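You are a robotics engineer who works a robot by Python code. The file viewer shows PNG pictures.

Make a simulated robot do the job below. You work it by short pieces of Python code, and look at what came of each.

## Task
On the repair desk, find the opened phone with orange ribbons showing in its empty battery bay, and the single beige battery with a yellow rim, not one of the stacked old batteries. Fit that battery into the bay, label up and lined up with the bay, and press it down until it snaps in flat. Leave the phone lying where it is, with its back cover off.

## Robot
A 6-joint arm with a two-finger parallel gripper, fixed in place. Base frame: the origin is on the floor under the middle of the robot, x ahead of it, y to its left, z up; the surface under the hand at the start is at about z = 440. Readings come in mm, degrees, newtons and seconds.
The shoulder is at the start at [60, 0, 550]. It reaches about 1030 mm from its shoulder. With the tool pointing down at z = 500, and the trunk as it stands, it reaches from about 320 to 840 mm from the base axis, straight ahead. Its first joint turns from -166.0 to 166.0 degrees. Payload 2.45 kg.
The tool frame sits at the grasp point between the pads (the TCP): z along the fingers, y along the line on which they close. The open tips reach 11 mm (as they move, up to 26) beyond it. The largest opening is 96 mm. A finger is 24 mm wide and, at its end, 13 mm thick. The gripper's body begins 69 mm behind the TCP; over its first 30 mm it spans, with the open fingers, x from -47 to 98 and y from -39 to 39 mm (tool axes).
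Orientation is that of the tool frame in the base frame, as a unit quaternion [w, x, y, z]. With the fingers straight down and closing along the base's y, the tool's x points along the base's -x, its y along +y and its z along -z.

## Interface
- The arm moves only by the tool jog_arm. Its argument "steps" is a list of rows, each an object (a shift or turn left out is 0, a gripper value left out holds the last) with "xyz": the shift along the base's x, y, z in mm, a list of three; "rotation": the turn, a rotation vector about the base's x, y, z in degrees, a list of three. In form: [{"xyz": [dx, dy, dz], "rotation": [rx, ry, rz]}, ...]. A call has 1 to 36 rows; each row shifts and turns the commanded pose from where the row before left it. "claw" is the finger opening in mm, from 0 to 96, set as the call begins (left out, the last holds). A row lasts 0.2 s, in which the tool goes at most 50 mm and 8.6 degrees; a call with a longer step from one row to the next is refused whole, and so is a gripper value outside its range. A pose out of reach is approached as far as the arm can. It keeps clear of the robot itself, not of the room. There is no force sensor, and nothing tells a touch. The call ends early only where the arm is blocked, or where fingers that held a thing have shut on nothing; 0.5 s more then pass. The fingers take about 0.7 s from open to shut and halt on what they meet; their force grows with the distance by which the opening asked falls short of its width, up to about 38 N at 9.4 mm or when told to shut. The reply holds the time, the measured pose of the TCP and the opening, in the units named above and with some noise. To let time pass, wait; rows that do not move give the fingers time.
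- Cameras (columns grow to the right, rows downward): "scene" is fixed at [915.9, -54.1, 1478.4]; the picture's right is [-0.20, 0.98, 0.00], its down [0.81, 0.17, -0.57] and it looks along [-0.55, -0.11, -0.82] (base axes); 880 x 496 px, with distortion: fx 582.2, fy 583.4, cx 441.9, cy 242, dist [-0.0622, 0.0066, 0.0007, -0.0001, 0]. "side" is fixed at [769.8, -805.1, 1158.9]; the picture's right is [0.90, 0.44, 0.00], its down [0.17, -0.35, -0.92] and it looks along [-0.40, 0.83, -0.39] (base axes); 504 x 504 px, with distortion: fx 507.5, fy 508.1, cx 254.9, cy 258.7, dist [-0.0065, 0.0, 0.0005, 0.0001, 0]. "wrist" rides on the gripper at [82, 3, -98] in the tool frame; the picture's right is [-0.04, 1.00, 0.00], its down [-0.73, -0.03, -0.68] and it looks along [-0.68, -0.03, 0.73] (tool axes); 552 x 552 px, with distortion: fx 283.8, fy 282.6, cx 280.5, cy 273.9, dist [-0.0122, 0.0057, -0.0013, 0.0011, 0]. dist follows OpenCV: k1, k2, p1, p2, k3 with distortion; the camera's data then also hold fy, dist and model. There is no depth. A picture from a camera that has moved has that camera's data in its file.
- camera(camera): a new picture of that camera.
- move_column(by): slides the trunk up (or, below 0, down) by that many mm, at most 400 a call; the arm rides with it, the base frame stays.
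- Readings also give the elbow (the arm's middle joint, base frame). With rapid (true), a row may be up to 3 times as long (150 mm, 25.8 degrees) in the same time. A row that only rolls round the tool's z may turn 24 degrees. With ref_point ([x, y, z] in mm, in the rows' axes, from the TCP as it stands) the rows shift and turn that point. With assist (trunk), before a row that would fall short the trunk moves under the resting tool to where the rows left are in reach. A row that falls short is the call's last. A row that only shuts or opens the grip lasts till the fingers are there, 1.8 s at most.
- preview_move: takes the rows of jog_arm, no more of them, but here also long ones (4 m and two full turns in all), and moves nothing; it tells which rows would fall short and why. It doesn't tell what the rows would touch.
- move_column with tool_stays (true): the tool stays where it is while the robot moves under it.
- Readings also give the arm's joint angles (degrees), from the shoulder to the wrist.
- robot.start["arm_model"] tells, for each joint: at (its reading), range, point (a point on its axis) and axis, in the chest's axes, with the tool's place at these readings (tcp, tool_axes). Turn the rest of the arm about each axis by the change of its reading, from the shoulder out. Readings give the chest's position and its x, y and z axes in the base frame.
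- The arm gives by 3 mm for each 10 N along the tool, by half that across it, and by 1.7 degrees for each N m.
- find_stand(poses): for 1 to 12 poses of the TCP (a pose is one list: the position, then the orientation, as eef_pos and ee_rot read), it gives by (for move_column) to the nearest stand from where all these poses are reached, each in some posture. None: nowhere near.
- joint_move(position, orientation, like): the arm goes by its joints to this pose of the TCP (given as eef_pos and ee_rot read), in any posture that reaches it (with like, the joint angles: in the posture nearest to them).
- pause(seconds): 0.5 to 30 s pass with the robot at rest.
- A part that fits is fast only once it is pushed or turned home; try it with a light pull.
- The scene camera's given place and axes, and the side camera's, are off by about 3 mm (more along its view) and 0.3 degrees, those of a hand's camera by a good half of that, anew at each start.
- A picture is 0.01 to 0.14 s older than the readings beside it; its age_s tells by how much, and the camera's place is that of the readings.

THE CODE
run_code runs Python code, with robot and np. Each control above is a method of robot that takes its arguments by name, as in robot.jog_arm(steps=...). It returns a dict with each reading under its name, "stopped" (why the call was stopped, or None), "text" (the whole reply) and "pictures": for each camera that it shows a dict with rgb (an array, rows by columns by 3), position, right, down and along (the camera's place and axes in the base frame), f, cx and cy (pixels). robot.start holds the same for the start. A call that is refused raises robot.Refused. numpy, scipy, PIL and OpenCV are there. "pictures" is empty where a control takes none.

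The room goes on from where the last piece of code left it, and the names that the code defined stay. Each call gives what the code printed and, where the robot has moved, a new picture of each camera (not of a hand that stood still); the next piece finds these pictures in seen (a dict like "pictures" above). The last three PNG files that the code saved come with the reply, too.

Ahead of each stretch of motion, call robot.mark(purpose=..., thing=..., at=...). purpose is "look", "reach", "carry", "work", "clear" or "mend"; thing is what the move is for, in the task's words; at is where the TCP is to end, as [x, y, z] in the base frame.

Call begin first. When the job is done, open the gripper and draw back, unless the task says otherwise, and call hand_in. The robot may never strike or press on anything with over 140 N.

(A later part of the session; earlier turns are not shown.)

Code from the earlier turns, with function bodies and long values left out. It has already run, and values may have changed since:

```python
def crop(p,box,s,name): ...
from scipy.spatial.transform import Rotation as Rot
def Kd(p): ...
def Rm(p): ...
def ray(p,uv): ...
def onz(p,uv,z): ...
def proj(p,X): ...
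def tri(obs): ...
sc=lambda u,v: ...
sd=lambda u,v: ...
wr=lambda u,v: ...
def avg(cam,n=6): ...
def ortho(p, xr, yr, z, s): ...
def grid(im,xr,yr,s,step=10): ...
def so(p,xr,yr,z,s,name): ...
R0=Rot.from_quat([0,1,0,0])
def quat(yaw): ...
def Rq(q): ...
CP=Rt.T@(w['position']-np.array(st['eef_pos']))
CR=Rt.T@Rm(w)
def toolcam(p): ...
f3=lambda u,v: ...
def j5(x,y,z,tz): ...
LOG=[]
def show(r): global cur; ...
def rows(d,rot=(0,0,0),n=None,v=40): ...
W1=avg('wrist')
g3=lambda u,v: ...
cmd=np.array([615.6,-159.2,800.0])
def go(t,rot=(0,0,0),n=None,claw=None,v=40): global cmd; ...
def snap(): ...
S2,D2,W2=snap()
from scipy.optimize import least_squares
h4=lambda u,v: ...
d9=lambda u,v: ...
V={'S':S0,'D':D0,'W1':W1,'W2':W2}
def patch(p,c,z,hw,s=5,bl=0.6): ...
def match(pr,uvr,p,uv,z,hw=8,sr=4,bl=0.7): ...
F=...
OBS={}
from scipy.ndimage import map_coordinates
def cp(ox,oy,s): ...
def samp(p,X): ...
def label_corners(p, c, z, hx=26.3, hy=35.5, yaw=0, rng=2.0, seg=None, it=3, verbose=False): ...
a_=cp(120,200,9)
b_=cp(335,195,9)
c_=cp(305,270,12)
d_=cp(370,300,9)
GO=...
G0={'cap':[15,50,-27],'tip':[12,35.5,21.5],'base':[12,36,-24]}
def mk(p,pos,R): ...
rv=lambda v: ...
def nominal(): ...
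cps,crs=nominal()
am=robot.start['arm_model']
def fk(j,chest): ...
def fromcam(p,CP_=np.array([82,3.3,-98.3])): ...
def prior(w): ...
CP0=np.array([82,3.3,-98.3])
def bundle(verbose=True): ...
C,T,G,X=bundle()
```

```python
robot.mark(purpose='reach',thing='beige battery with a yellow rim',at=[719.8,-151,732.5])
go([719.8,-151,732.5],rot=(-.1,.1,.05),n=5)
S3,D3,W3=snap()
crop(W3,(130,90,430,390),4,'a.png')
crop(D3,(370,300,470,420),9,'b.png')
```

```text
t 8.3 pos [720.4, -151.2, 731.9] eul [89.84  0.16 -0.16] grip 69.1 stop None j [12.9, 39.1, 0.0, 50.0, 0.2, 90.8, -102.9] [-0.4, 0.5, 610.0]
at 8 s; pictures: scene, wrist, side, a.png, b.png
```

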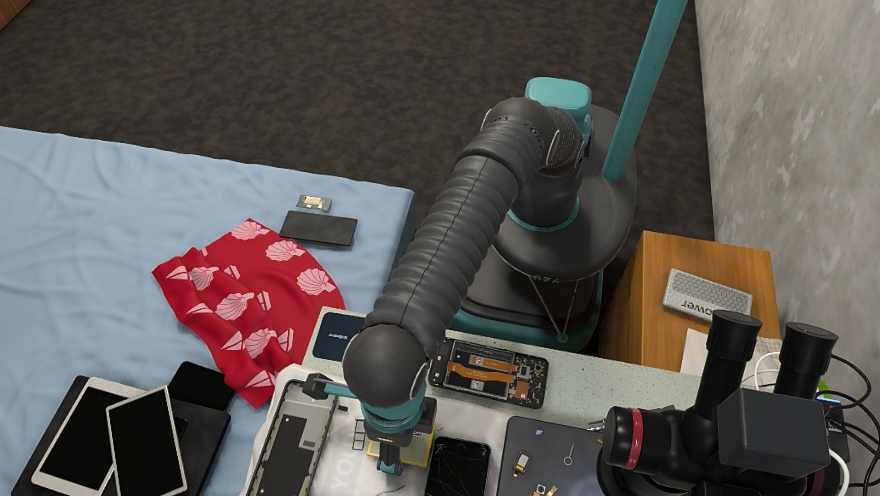

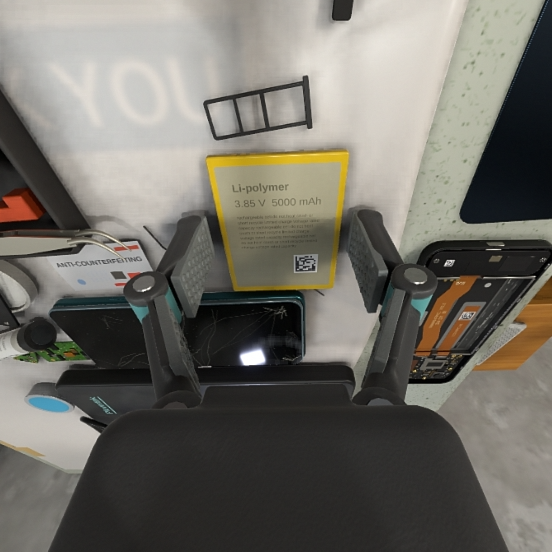

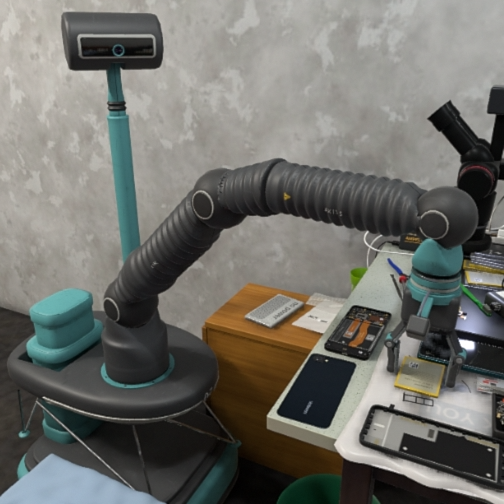

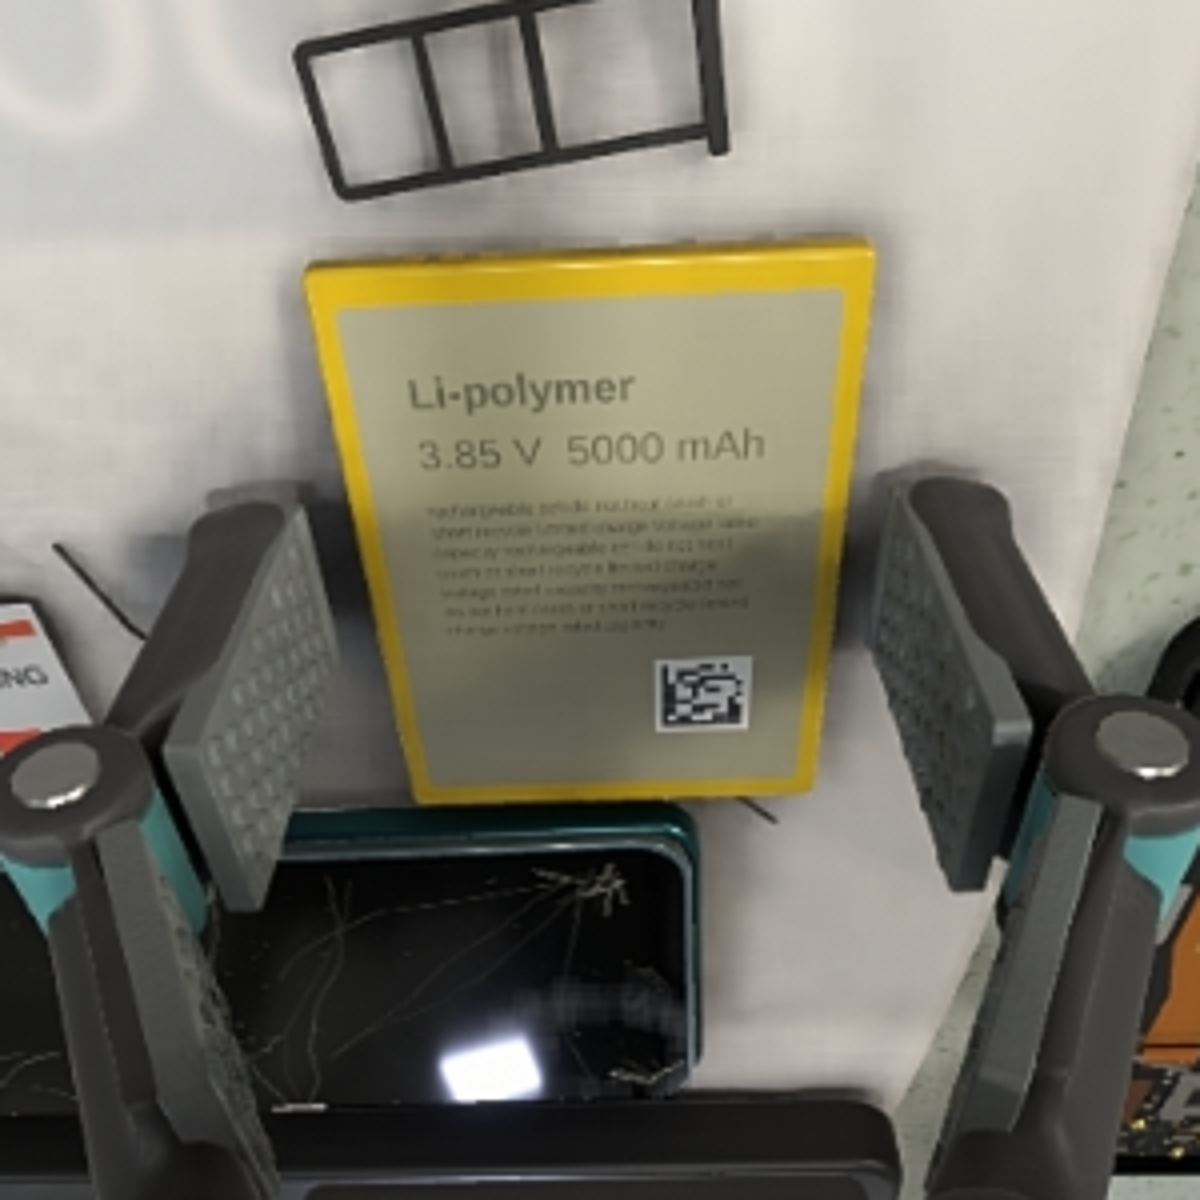

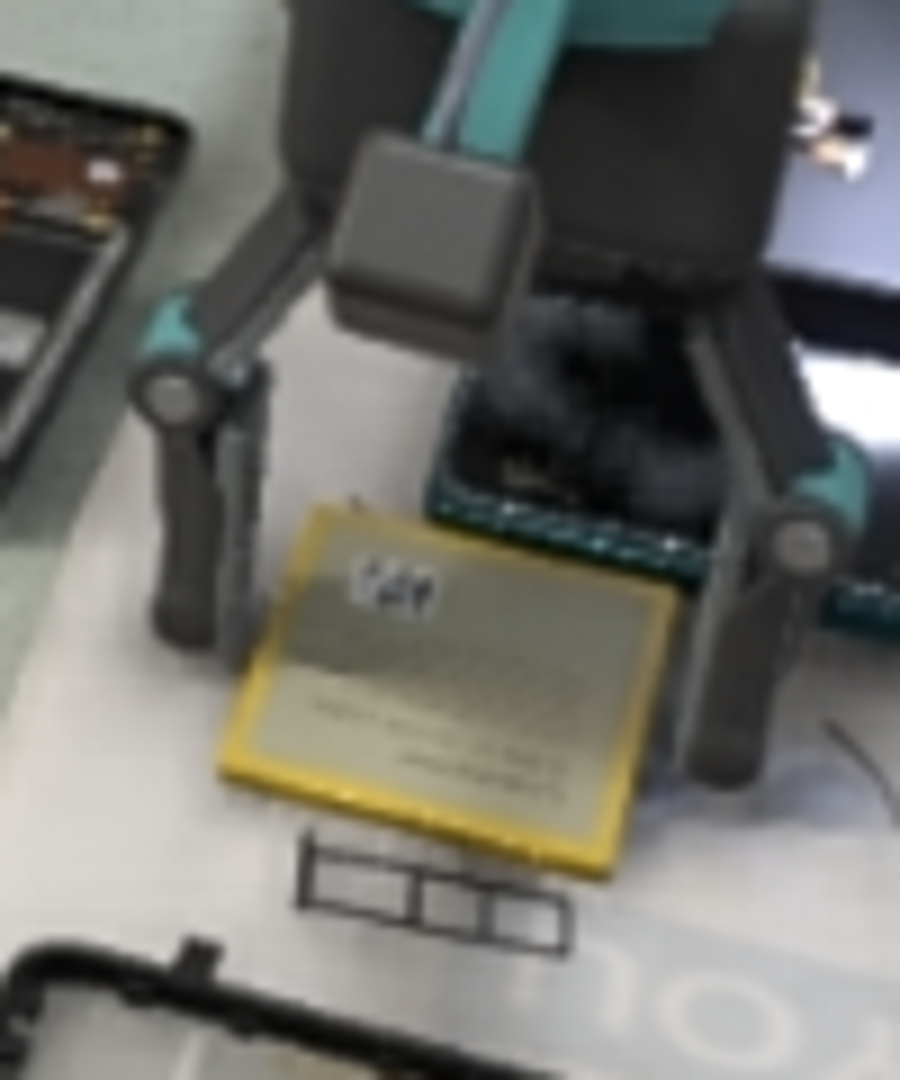

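```python
def camfor(w):
    p,R=prior(w); return mk(w,p+R@C['W']['position'],R@Rm(C['W']))
def addview(k,w,names,th=.88):
    V[k]=w; c=camfor(w)
    for n in names:
        hw=F[n][2]; u,s_=match(C['W1'],OBS[n]['W1'],c,proj(c,X[n])[0],X[n][2],hw,3)
        print(n,round(float(s_),2),None if u is None else onz(c,u,X[n][2])-X[n])
        if s_>th: OBS[n][k]=u
    return c
c=addview('W3',W3,[n for n in X if n in F])
Cc,uv=label_corners(c,np.array([719.9,-151]),712.3); print(Cc)
for i in range(4): OBS['L%d'%i]['W3']=uv[i]
GO+=[('cap',1,1,('D','W3'),d_(173,398),.3),('cap',1,-1,('D','W3'),d_(797,545),.3)]
C,T,G,X=bundle()
print(T['W3'][0],np.mean([X['L%d'%i] for i in range(4)],0))
for z in (706,707,708):
    print(z,onz(C['W2'],h4(872,398),z)-T['W2'][0],onz(C['W3'],h4(925,462),z)-T['W3'][0],onz(C['W2'],h4(305,413),z)-T['W2'][0],onz(C['W3'],h4(260,483),z)-T['W3'][0])
so(C['W3'],(675,765),(-200,-100),712.3,10,'a.png')
```

```text
bqr 0.66 [-0.19 -0.02  0.  ]
btxt 0.51 [-0.05  0.27  0.  ]
qr1 0.97 [ 0.29 -0.3   0.  ]
qr2 0.24 [-1.44 -1.17  0.  ]
dot 1.0 [ 0.29 -0.18  0.  ]
qr3 0.0 None
qr4 0.99 [ 0.16 -0.15  0.  ]
purple 0.0 None
flash 0.0 None
sim 0.9 [0.  0.4 0. ]
red 0.83 [-0.55  0.08  0.  ]
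rib 0.99 [ 0.01 -0.    0.  ]
[[ 693.13 -186.58]
 [ 746.59 -186.58]
 [ 746.56 -115.1 ]
 [ 693.07 -115.06]]
S {'L0': (-0.1, -0.9), 'L1': (-0.6, 0.3), 'L3': (0.2, -0.7)}
D {'L0': (-0.8, 0.0), 'L1': (0.4, 0.2), 'L3': (-0.5, -0.9)}
W1 {}
W2 {}
W3 {}
tip -1 -1 W [ 0.38 -0.68]
[[ 1.67  0.61  0.24 -0.09 -0.35  0.01]
 [ 1.16 -2.4  -0.55 -0.12 -0.09 -0.07]
 [-0.42  0.53  0.5   0.05 -0.09 -0.01]
 [ 0.37  0.02  0.46 -0.   -0.03  0.04]
 [-0.48  0.2  -0.74 -0.02  0.   -0.01]
 [ 0.01 -0.19  0.09  0.03 -0.   -0.03]]
{'cap': array([ 13.86,  47.19, -26.66]), 'tip': array([12.07, 34.89, 20.65]), 'base': array([ 11.49,  36.22, -21.86])}
bqr [ 707.2  -131.48  712.09]
btxt [ 725.06 -172.38  711.65]
qr1 [590.18 -69.25 701.77]
qr2 [626.32 -68.68 701.58]
dot [589.47 -99.64 701.46]
qr3 [629.35  -1.91 704.46]
qr4 [ 624.   -123.68  706.01]
purple [681.41  23.02 725.53]
flash [ 581.04 -161.18  700.7 ]
sim [ 726.13 -205.87  707.72]
red [ 811.64 -122.77  708.27]
rib [608.8  -91.59 701.8 ]
L0 [ 693.06 -186.54  711.74]
L1 [ 746.7  -186.48  711.78]
L2 [ 746.54 -115.22  712.5 ]
L3 [ 693.21 -115.2   712.32]
[ 720.17 -151.03  732.32] [ 719.88 -150.86  712.08]
706 [-38.75  -6.79 -52.95] [-40.01 -11.5  -26.32] [ 41.92  -7.79 -52.95] [ 41.39 -11.83 -26.32]
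707 [-38.52  -7.29 -51.95] [-39.72 -12.07 -25.32] [ 41.62  -8.28 -51.95] [ 41.02 -12.39 -25.32]
708 [-38.29  -7.79 -50.95] [-39.43 -12.63 -24.32] [ 41.31  -8.77 -50.95] [ 40.66 -12.96 -24.32]
at 8 s; pictures: a.png
```

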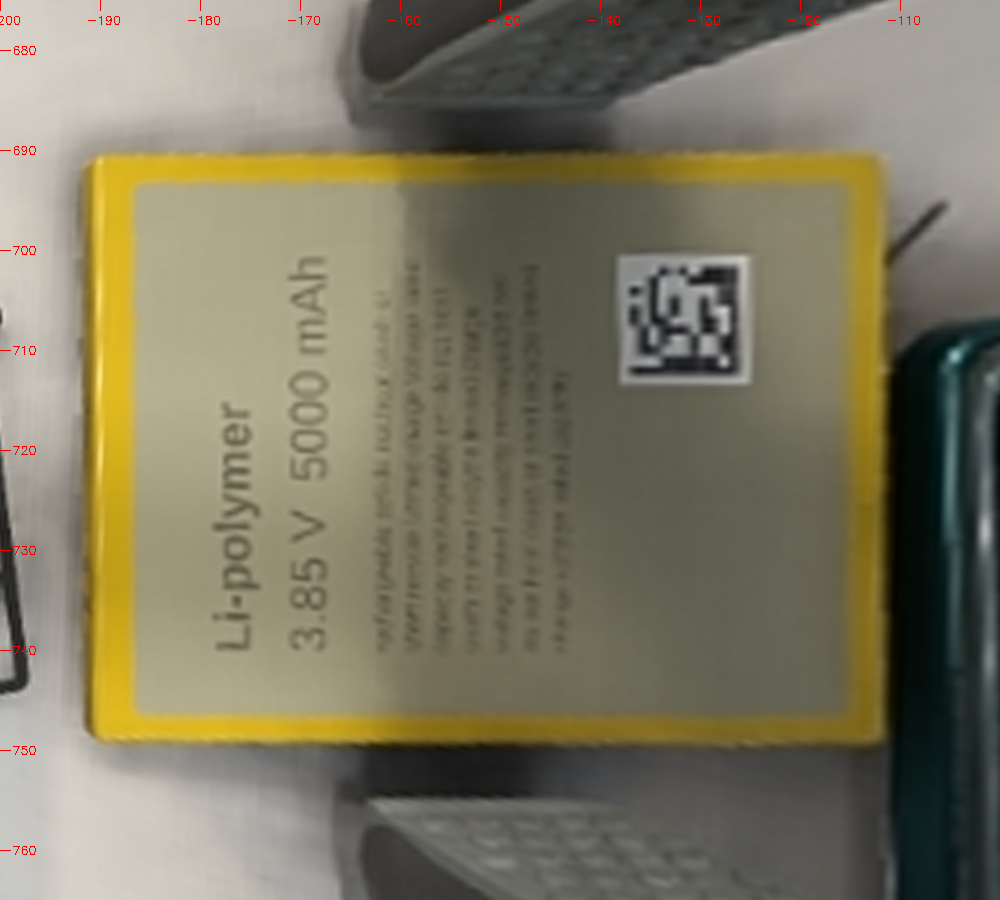

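```python
robot.mark(purpose='reach',thing='beige battery with a yellow rim',at=[719.6,-151,732.1])
go([719.6,-151,732.1],n=5,claw=53)
S4,D4,W4=snap()
crop(W4,(180,130,380,330),6,'a.png')
crop(D4,(370,300,470,420),9,'b.png')
```

```text
t 10.1 pos [720.6, -151.2, 731.8] eul [89.84  0.08 -0.24] grip 60.0 stop None j [12.9, 39.1, 0.0, 49.9, 0.2, 90.8, -102.8] [-0.4, 0.5, 610.0]
at 10 s; pictures: scene, wrist, side, a.png, b.png
```

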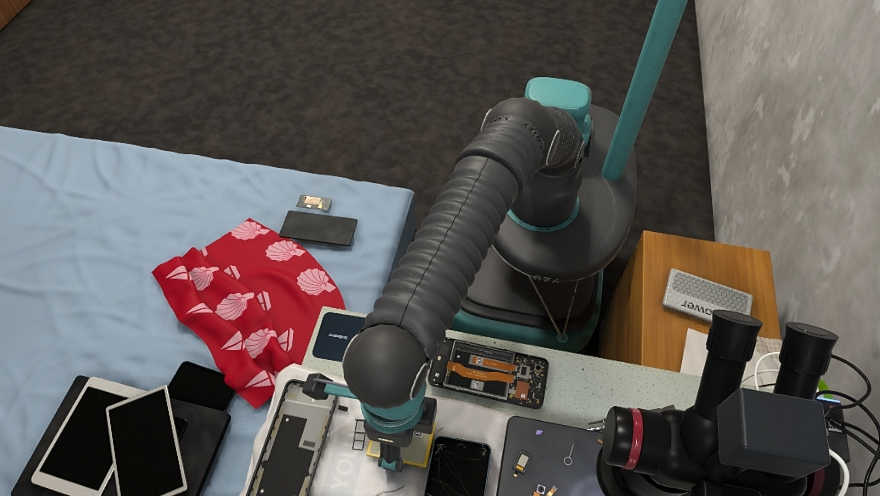

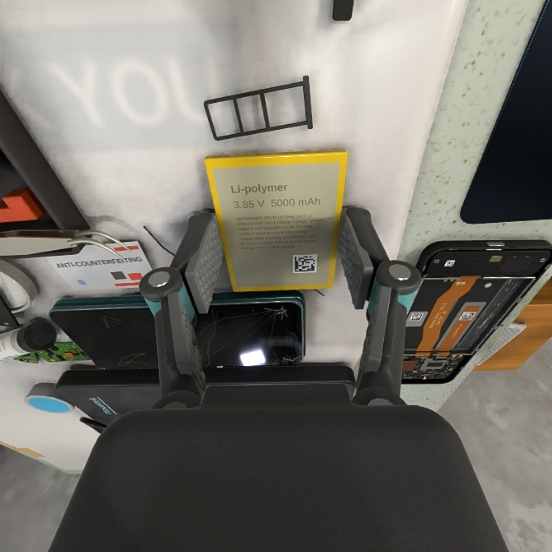

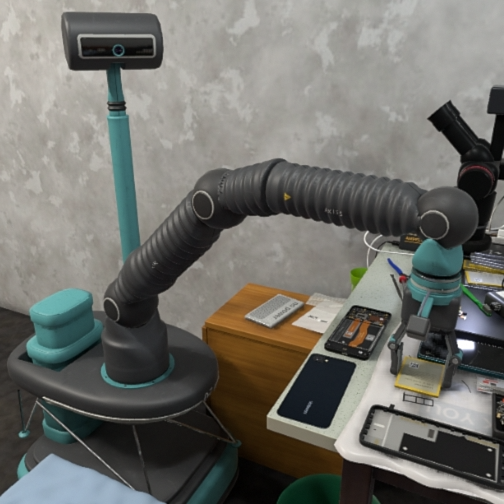

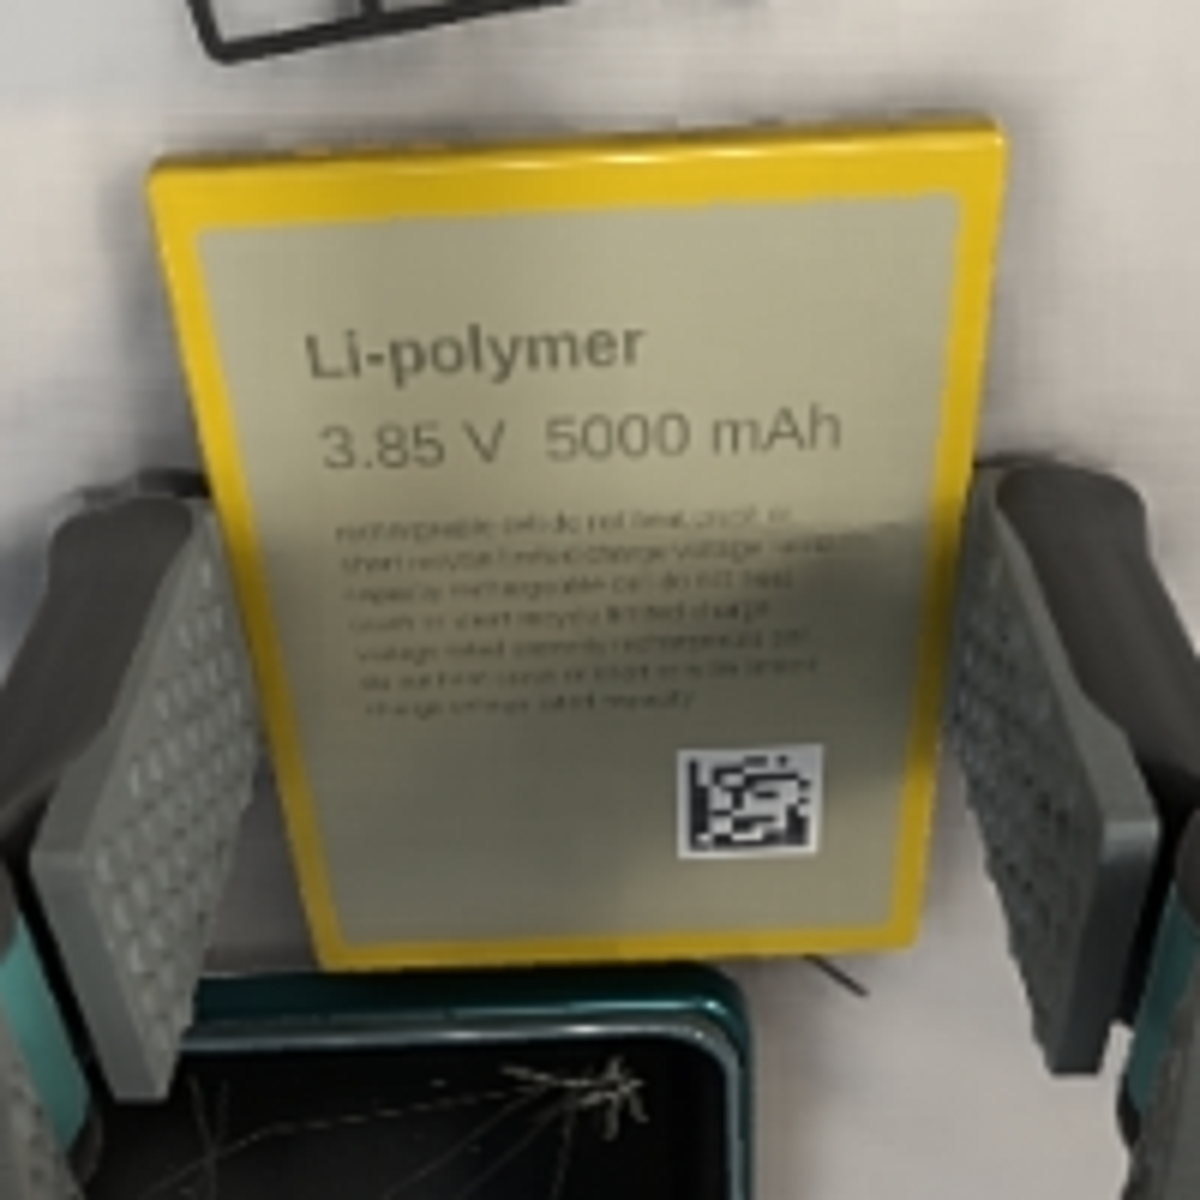

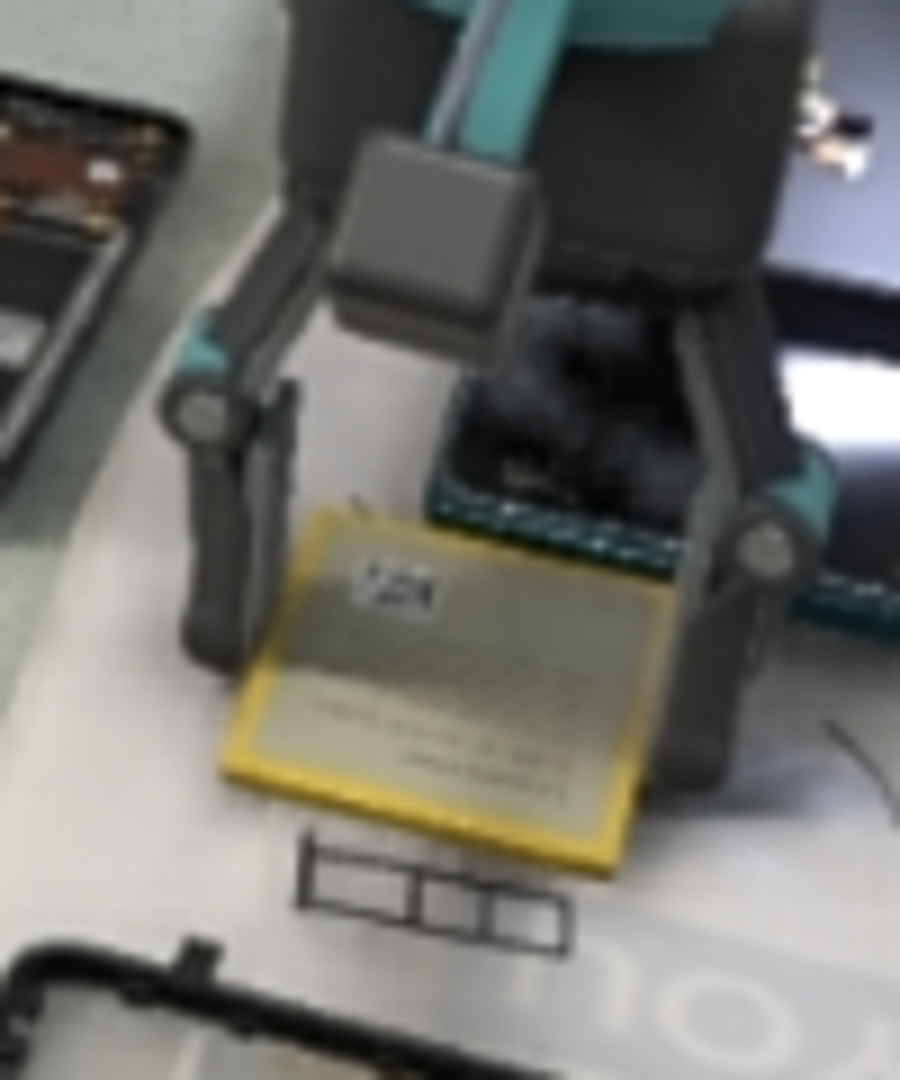

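```python
so(C['W1'],(560,650),(-125,-10),706,10,'a.png')
so(C['S'],(560,650),(-125,-10),706,10,'b.png')
so(C['W3'],(560,650),(-125,-10),706,10,'c.png')
```

```text
at 10 s; pictures: a.png, b.png, c.png
```

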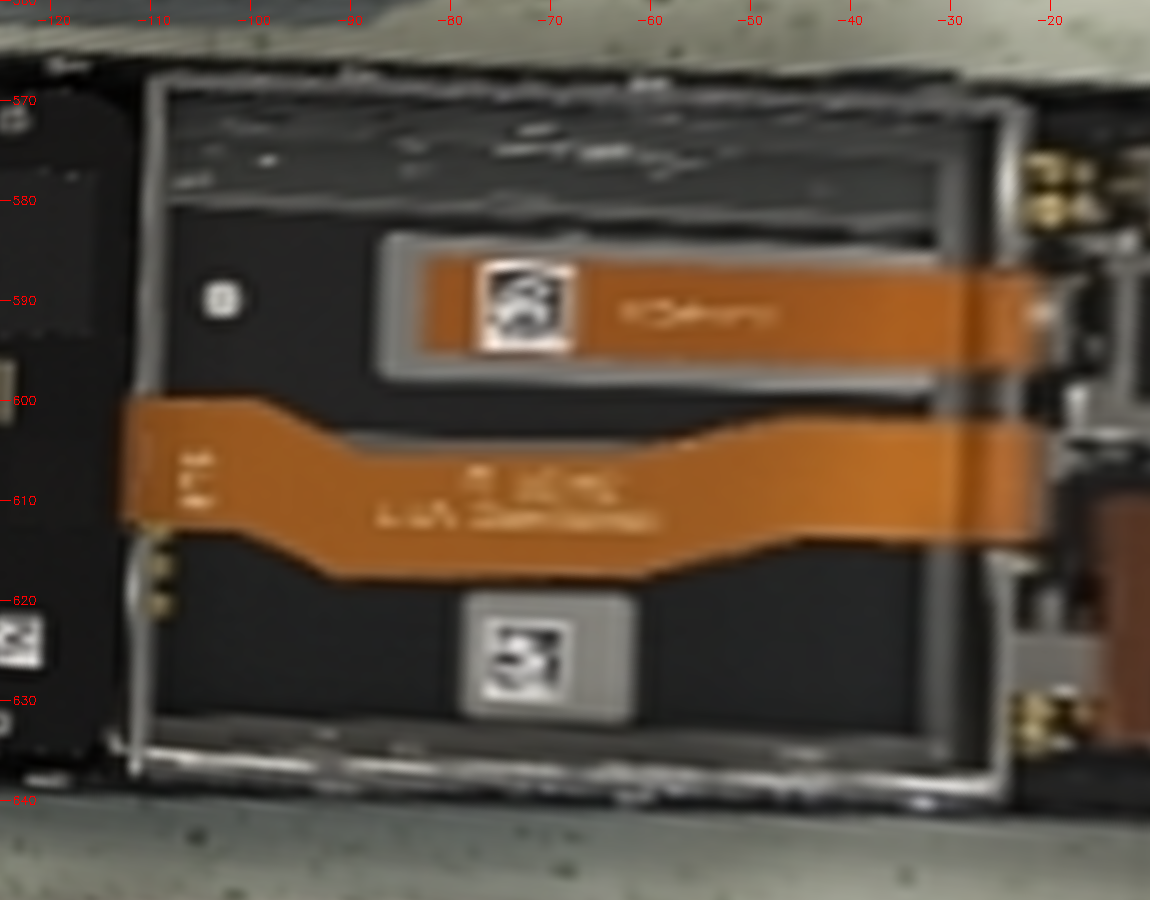

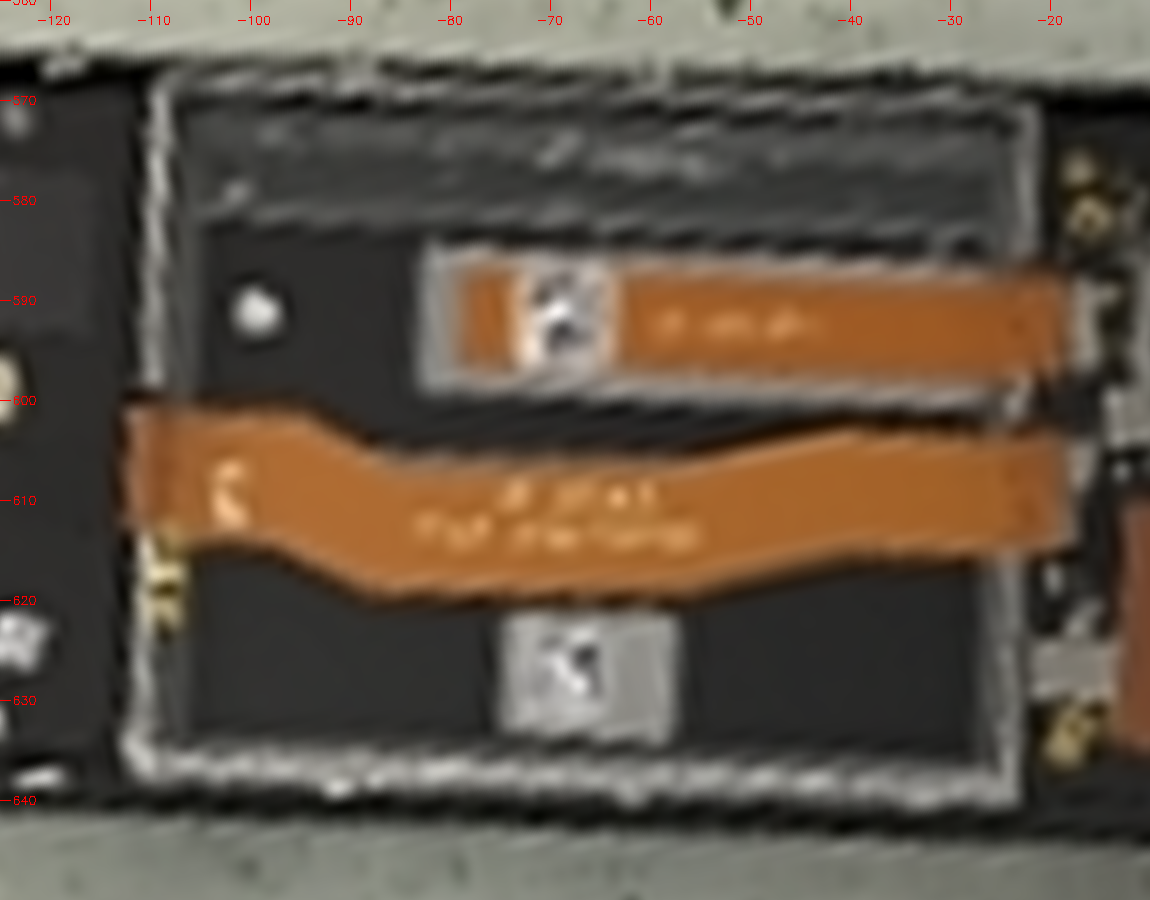

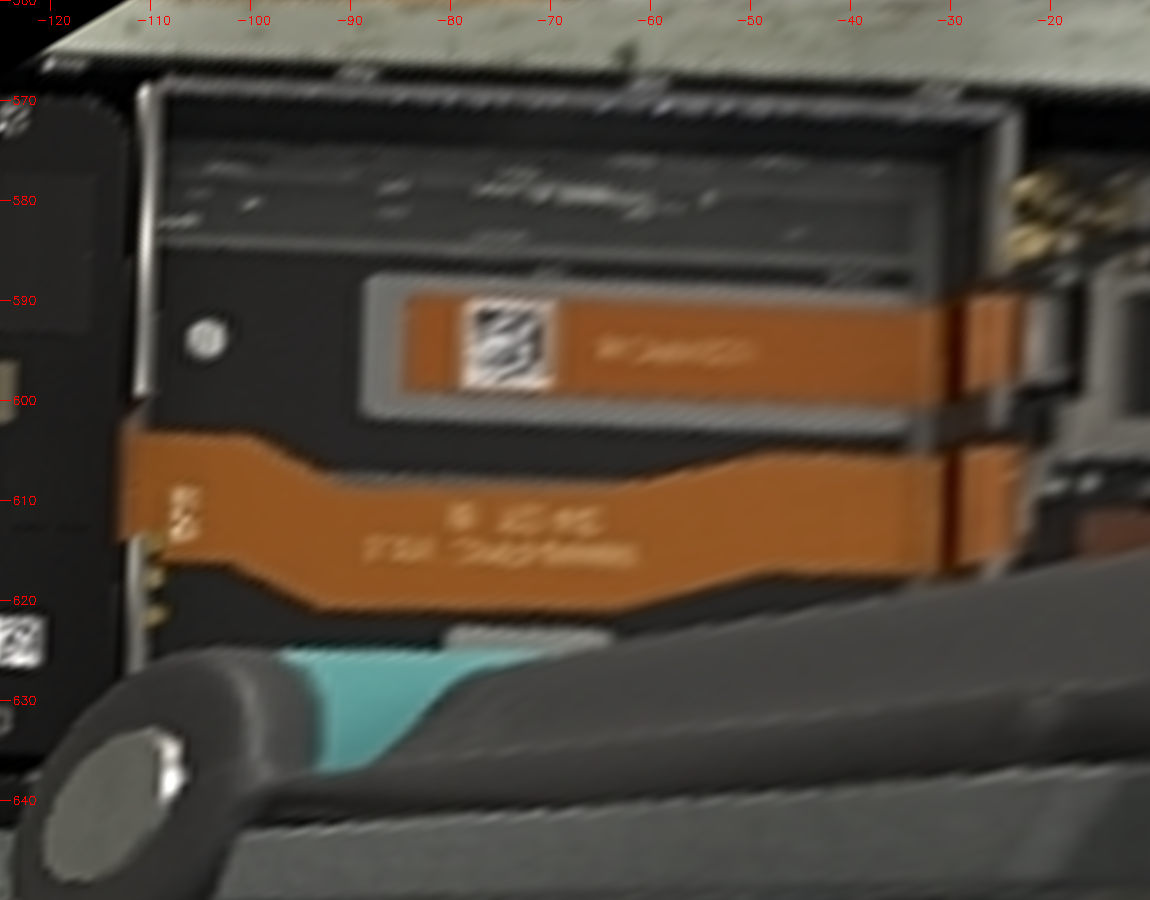

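```python
def bez(pts,rot=(0,0,0),n=12,claw=None):
    global cmd
    from scipy.special import comb
    Pn=np.array([cmd]+pts,float); m=len(Pn)-1
    t=np.linspace(0,1,n+1); s=3*t**2-2*t**3
    B=sum(comb(m,i)*(s**i*(1-s)**(m-i))[:,None]*Pn[i] for i in range(m+1))
    s2=np.diff(3*s**2-2*s**3)
    st=[{'xyz':[float(a) for a in d],'rotation':[float(a*k) for a in rot]} for d,k in zip(np.diff(B,axis=0),s2)]
    kw={} if claw is None else {'claw':claw}
    r=robot.jog_arm(steps=st,**kw); cmd=Pn[-1].copy(); show(r); return r
c=camfor(W4); Cc,uv4=label_corners(c,np.array([720.2,-151]),712.1); print(Cc,Cc.mean(0)-prior(W4)[0][:2])
robot.mark(purpose='carry',thing='beige battery to the phone\'s battery bay',at=[603,-67,729.8])
bez([[719.6,-151,775],[603,-67,775],[603,-67,738]],rot=(0,0,-1.55),n=13)
S5,D5,W5=snap()
crop(W5,(160,100,400,360),5,'a.png')
crop(D5,(310,280,410,380),9,'b.png')
crop(S5,(420,320,560,420),8,'c.png')
```

```text
[[ 693.6  -186.43]
 [ 747.41 -186.12]
 [ 747.27 -114.27]
 [ 693.58 -115.02]] [0.21 0.4 ]
t 12.1 pos [629.6, -85.5, 760.9] eul [88.54 -0.32  0.  ] grip 51.5 stop stopped in row 9: the held thing left the tool; the commanded pose is now the measured one j [8.4, 21.4, 0.0, 74.6, -0.3, 84.0, -96.9] [-0.4, 0.5, 610.0]
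at 12 s; pictures: scene, wrist, side, a.png, b.png, c.png
```

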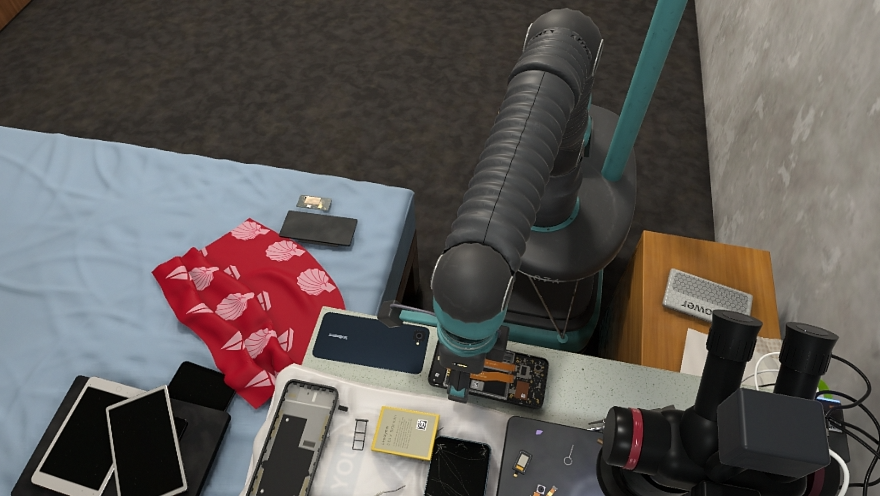

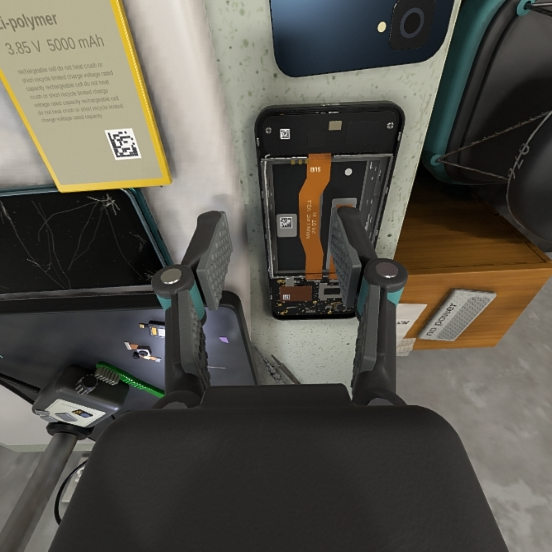

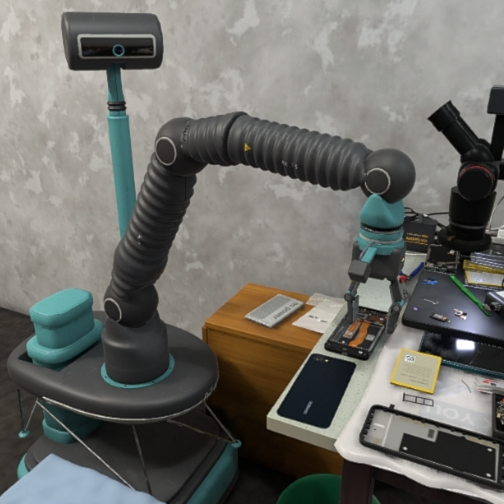

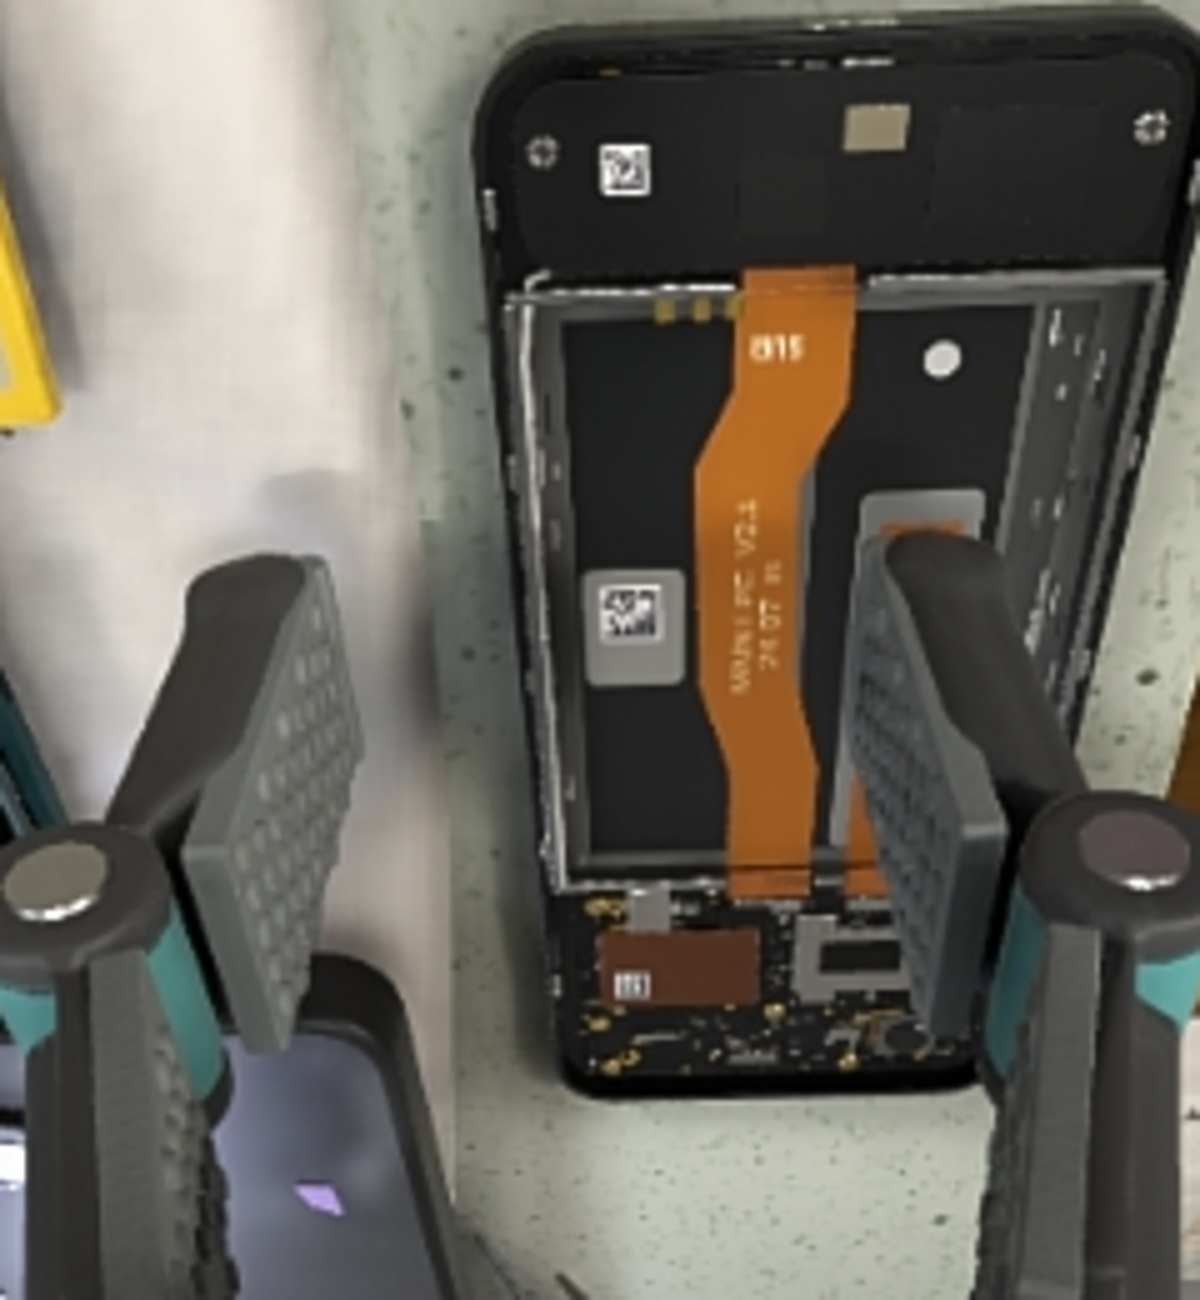

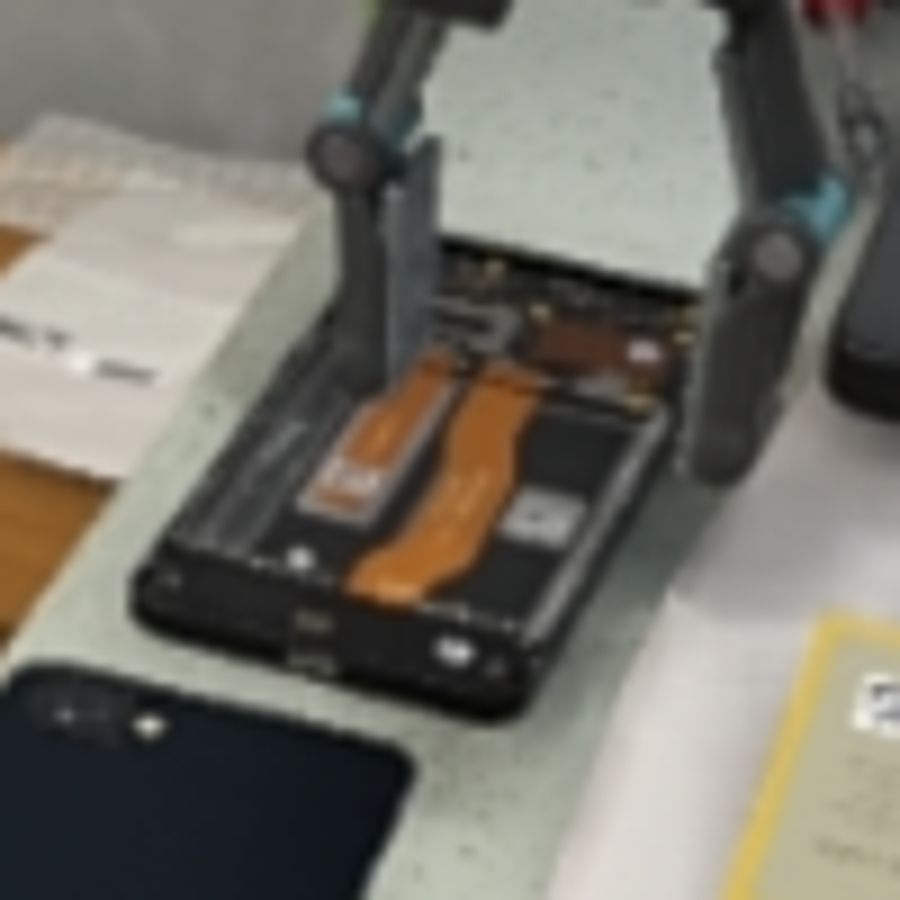

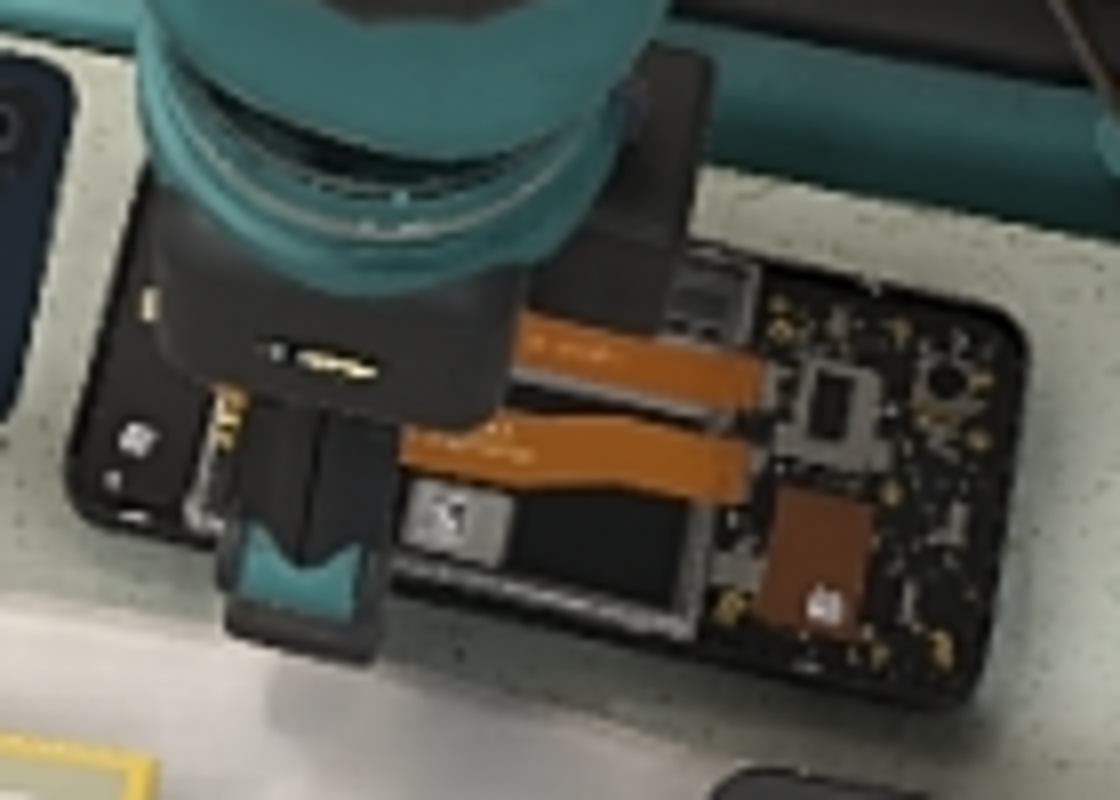

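```python
pf,Rf=fk(cur['joint angles'],[0,0,610.2]); print(pf,(Rot.from_matrix(Rf)*R0.inv()).as_euler('zxy',degrees=True),fromcam(W5),cur['text'])
cmd=(pf+np.array(cur['eef_pos']))/2; W5['cmd']=cmd.copy()
c=addview('W5',W5,['qr2','dot','qr3','qr4','purple','flash','rib'])
C,T,G,X=bundle()
crop(D5,(380,330,470,410),12,'a.png')
crop(S5,(345,390,475,490),9,'b.png')
crop(W5,(0,0,220,260),5,'c.png')
```

```text
[628.88 -85.07 761.03] [88.53 -0.29  0.05] (array([628.6 , -83.54, 761.3 ]), array([88.46, -0.07,  0.  ])) time: 12.1
eef_pos: [629.6, -85.5, 760.9]
ee_rot: [-0.002, -0.698, 0.716, -0.002]
grip_width: 51.5
joint angles: [8.4, 21.4, 0.0, 74.6, -0.3, 84.0, -96.9]
elbow: [246.6, -31.1, 983.6]
joints allow a turn about the tool's z of: [270.0, -70.0]
trunk travel left (down, up): [-145.0, 5.0]
chest position: [-0.4, 0.5, 610.0]
chest axes: [[1.0, 0.0001, -0.0001], [-0.0001, 1.0, -0.0001], [0.0001, 0.0001, 1.0]]
stopped in row 9: the held thing left the tool; the commanded pose is now the measured one
qr2 0.98 [0.2  0.53 0.  ]
dot 1.0 [0.22 0.54 0.  ]
qr3 0.99 [0.25 0.72 0.  ]
qr4 0.99 [0.1  0.72 0.  ]
purple 0.96 [0.35 0.8  0.  ]
flash 0.99 [0.26 0.48 0.  ]
rib 0.99 [0.25 0.51 0.  ]
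S {'L0': (-0.2, -0.9), 'L1': (-0.6, 0.3), 'L3': (0.2, -0.7)}
D {'L0': (-0.8, 0.0), 'L1': (0.4, 0.2), 'L3': (-0.5, -0.9)}
W1 {}
W2 {'L3': (-0.1, -0.4)}
W3 {}
W5 {}
tip -1 -1 W [ 0.4  -0.66]
[[ 1.88  0.67  0.58 -0.08 -0.35 -0.02]
 [ 0.92 -2.85 -0.57 -0.11 -0.1  -0.1 ]
 [-0.39  0.59  0.58  0.06 -0.1   0.02]
 [ 0.37  0.14  0.51  0.01 -0.03  0.04]
 [-0.39  0.28 -0.69 -0.01 -0.   -0.02]
 [ 0.11 -0.1   0.11  0.03 -0.   -0.03]
 [-0.14 -0.31 -0.06 -0.02  0.01 -0.  ]]
{'cap': array([ 13.84,  47.22, -26.54]), 'tip': array([12.08, 34.89, 20.74]), 'base': array([ 11.49,  36.23, -21.77])}
bqr [ 707.3  -131.31  711.97]
btxt [ 725.15 -172.25  711.51]
qr1 [590.24 -68.97 701.65]
qr2 [626.39 -68.44 701.45]
dot [589.53 -99.39 701.34]
qr3 [629.48  -1.61 704.4 ]
qr4 [ 623.95 -123.3   705.73]
purple [681.61  23.28 725.5 ]
flash [ 581.09 -160.98  700.6 ]
sim [ 726.2  -205.76  707.57]
red [ 811.82 -122.66  708.16]
rib [608.89 -91.38 701.69]
L0 [ 693.12 -186.4   711.59]
L1 [ 746.79 -186.38  711.64]
L2 [ 746.68 -115.06  712.38]
L3 [ 693.31 -115.    712.19]
at 12 s; pictures: a.png, b.png, c.png
```

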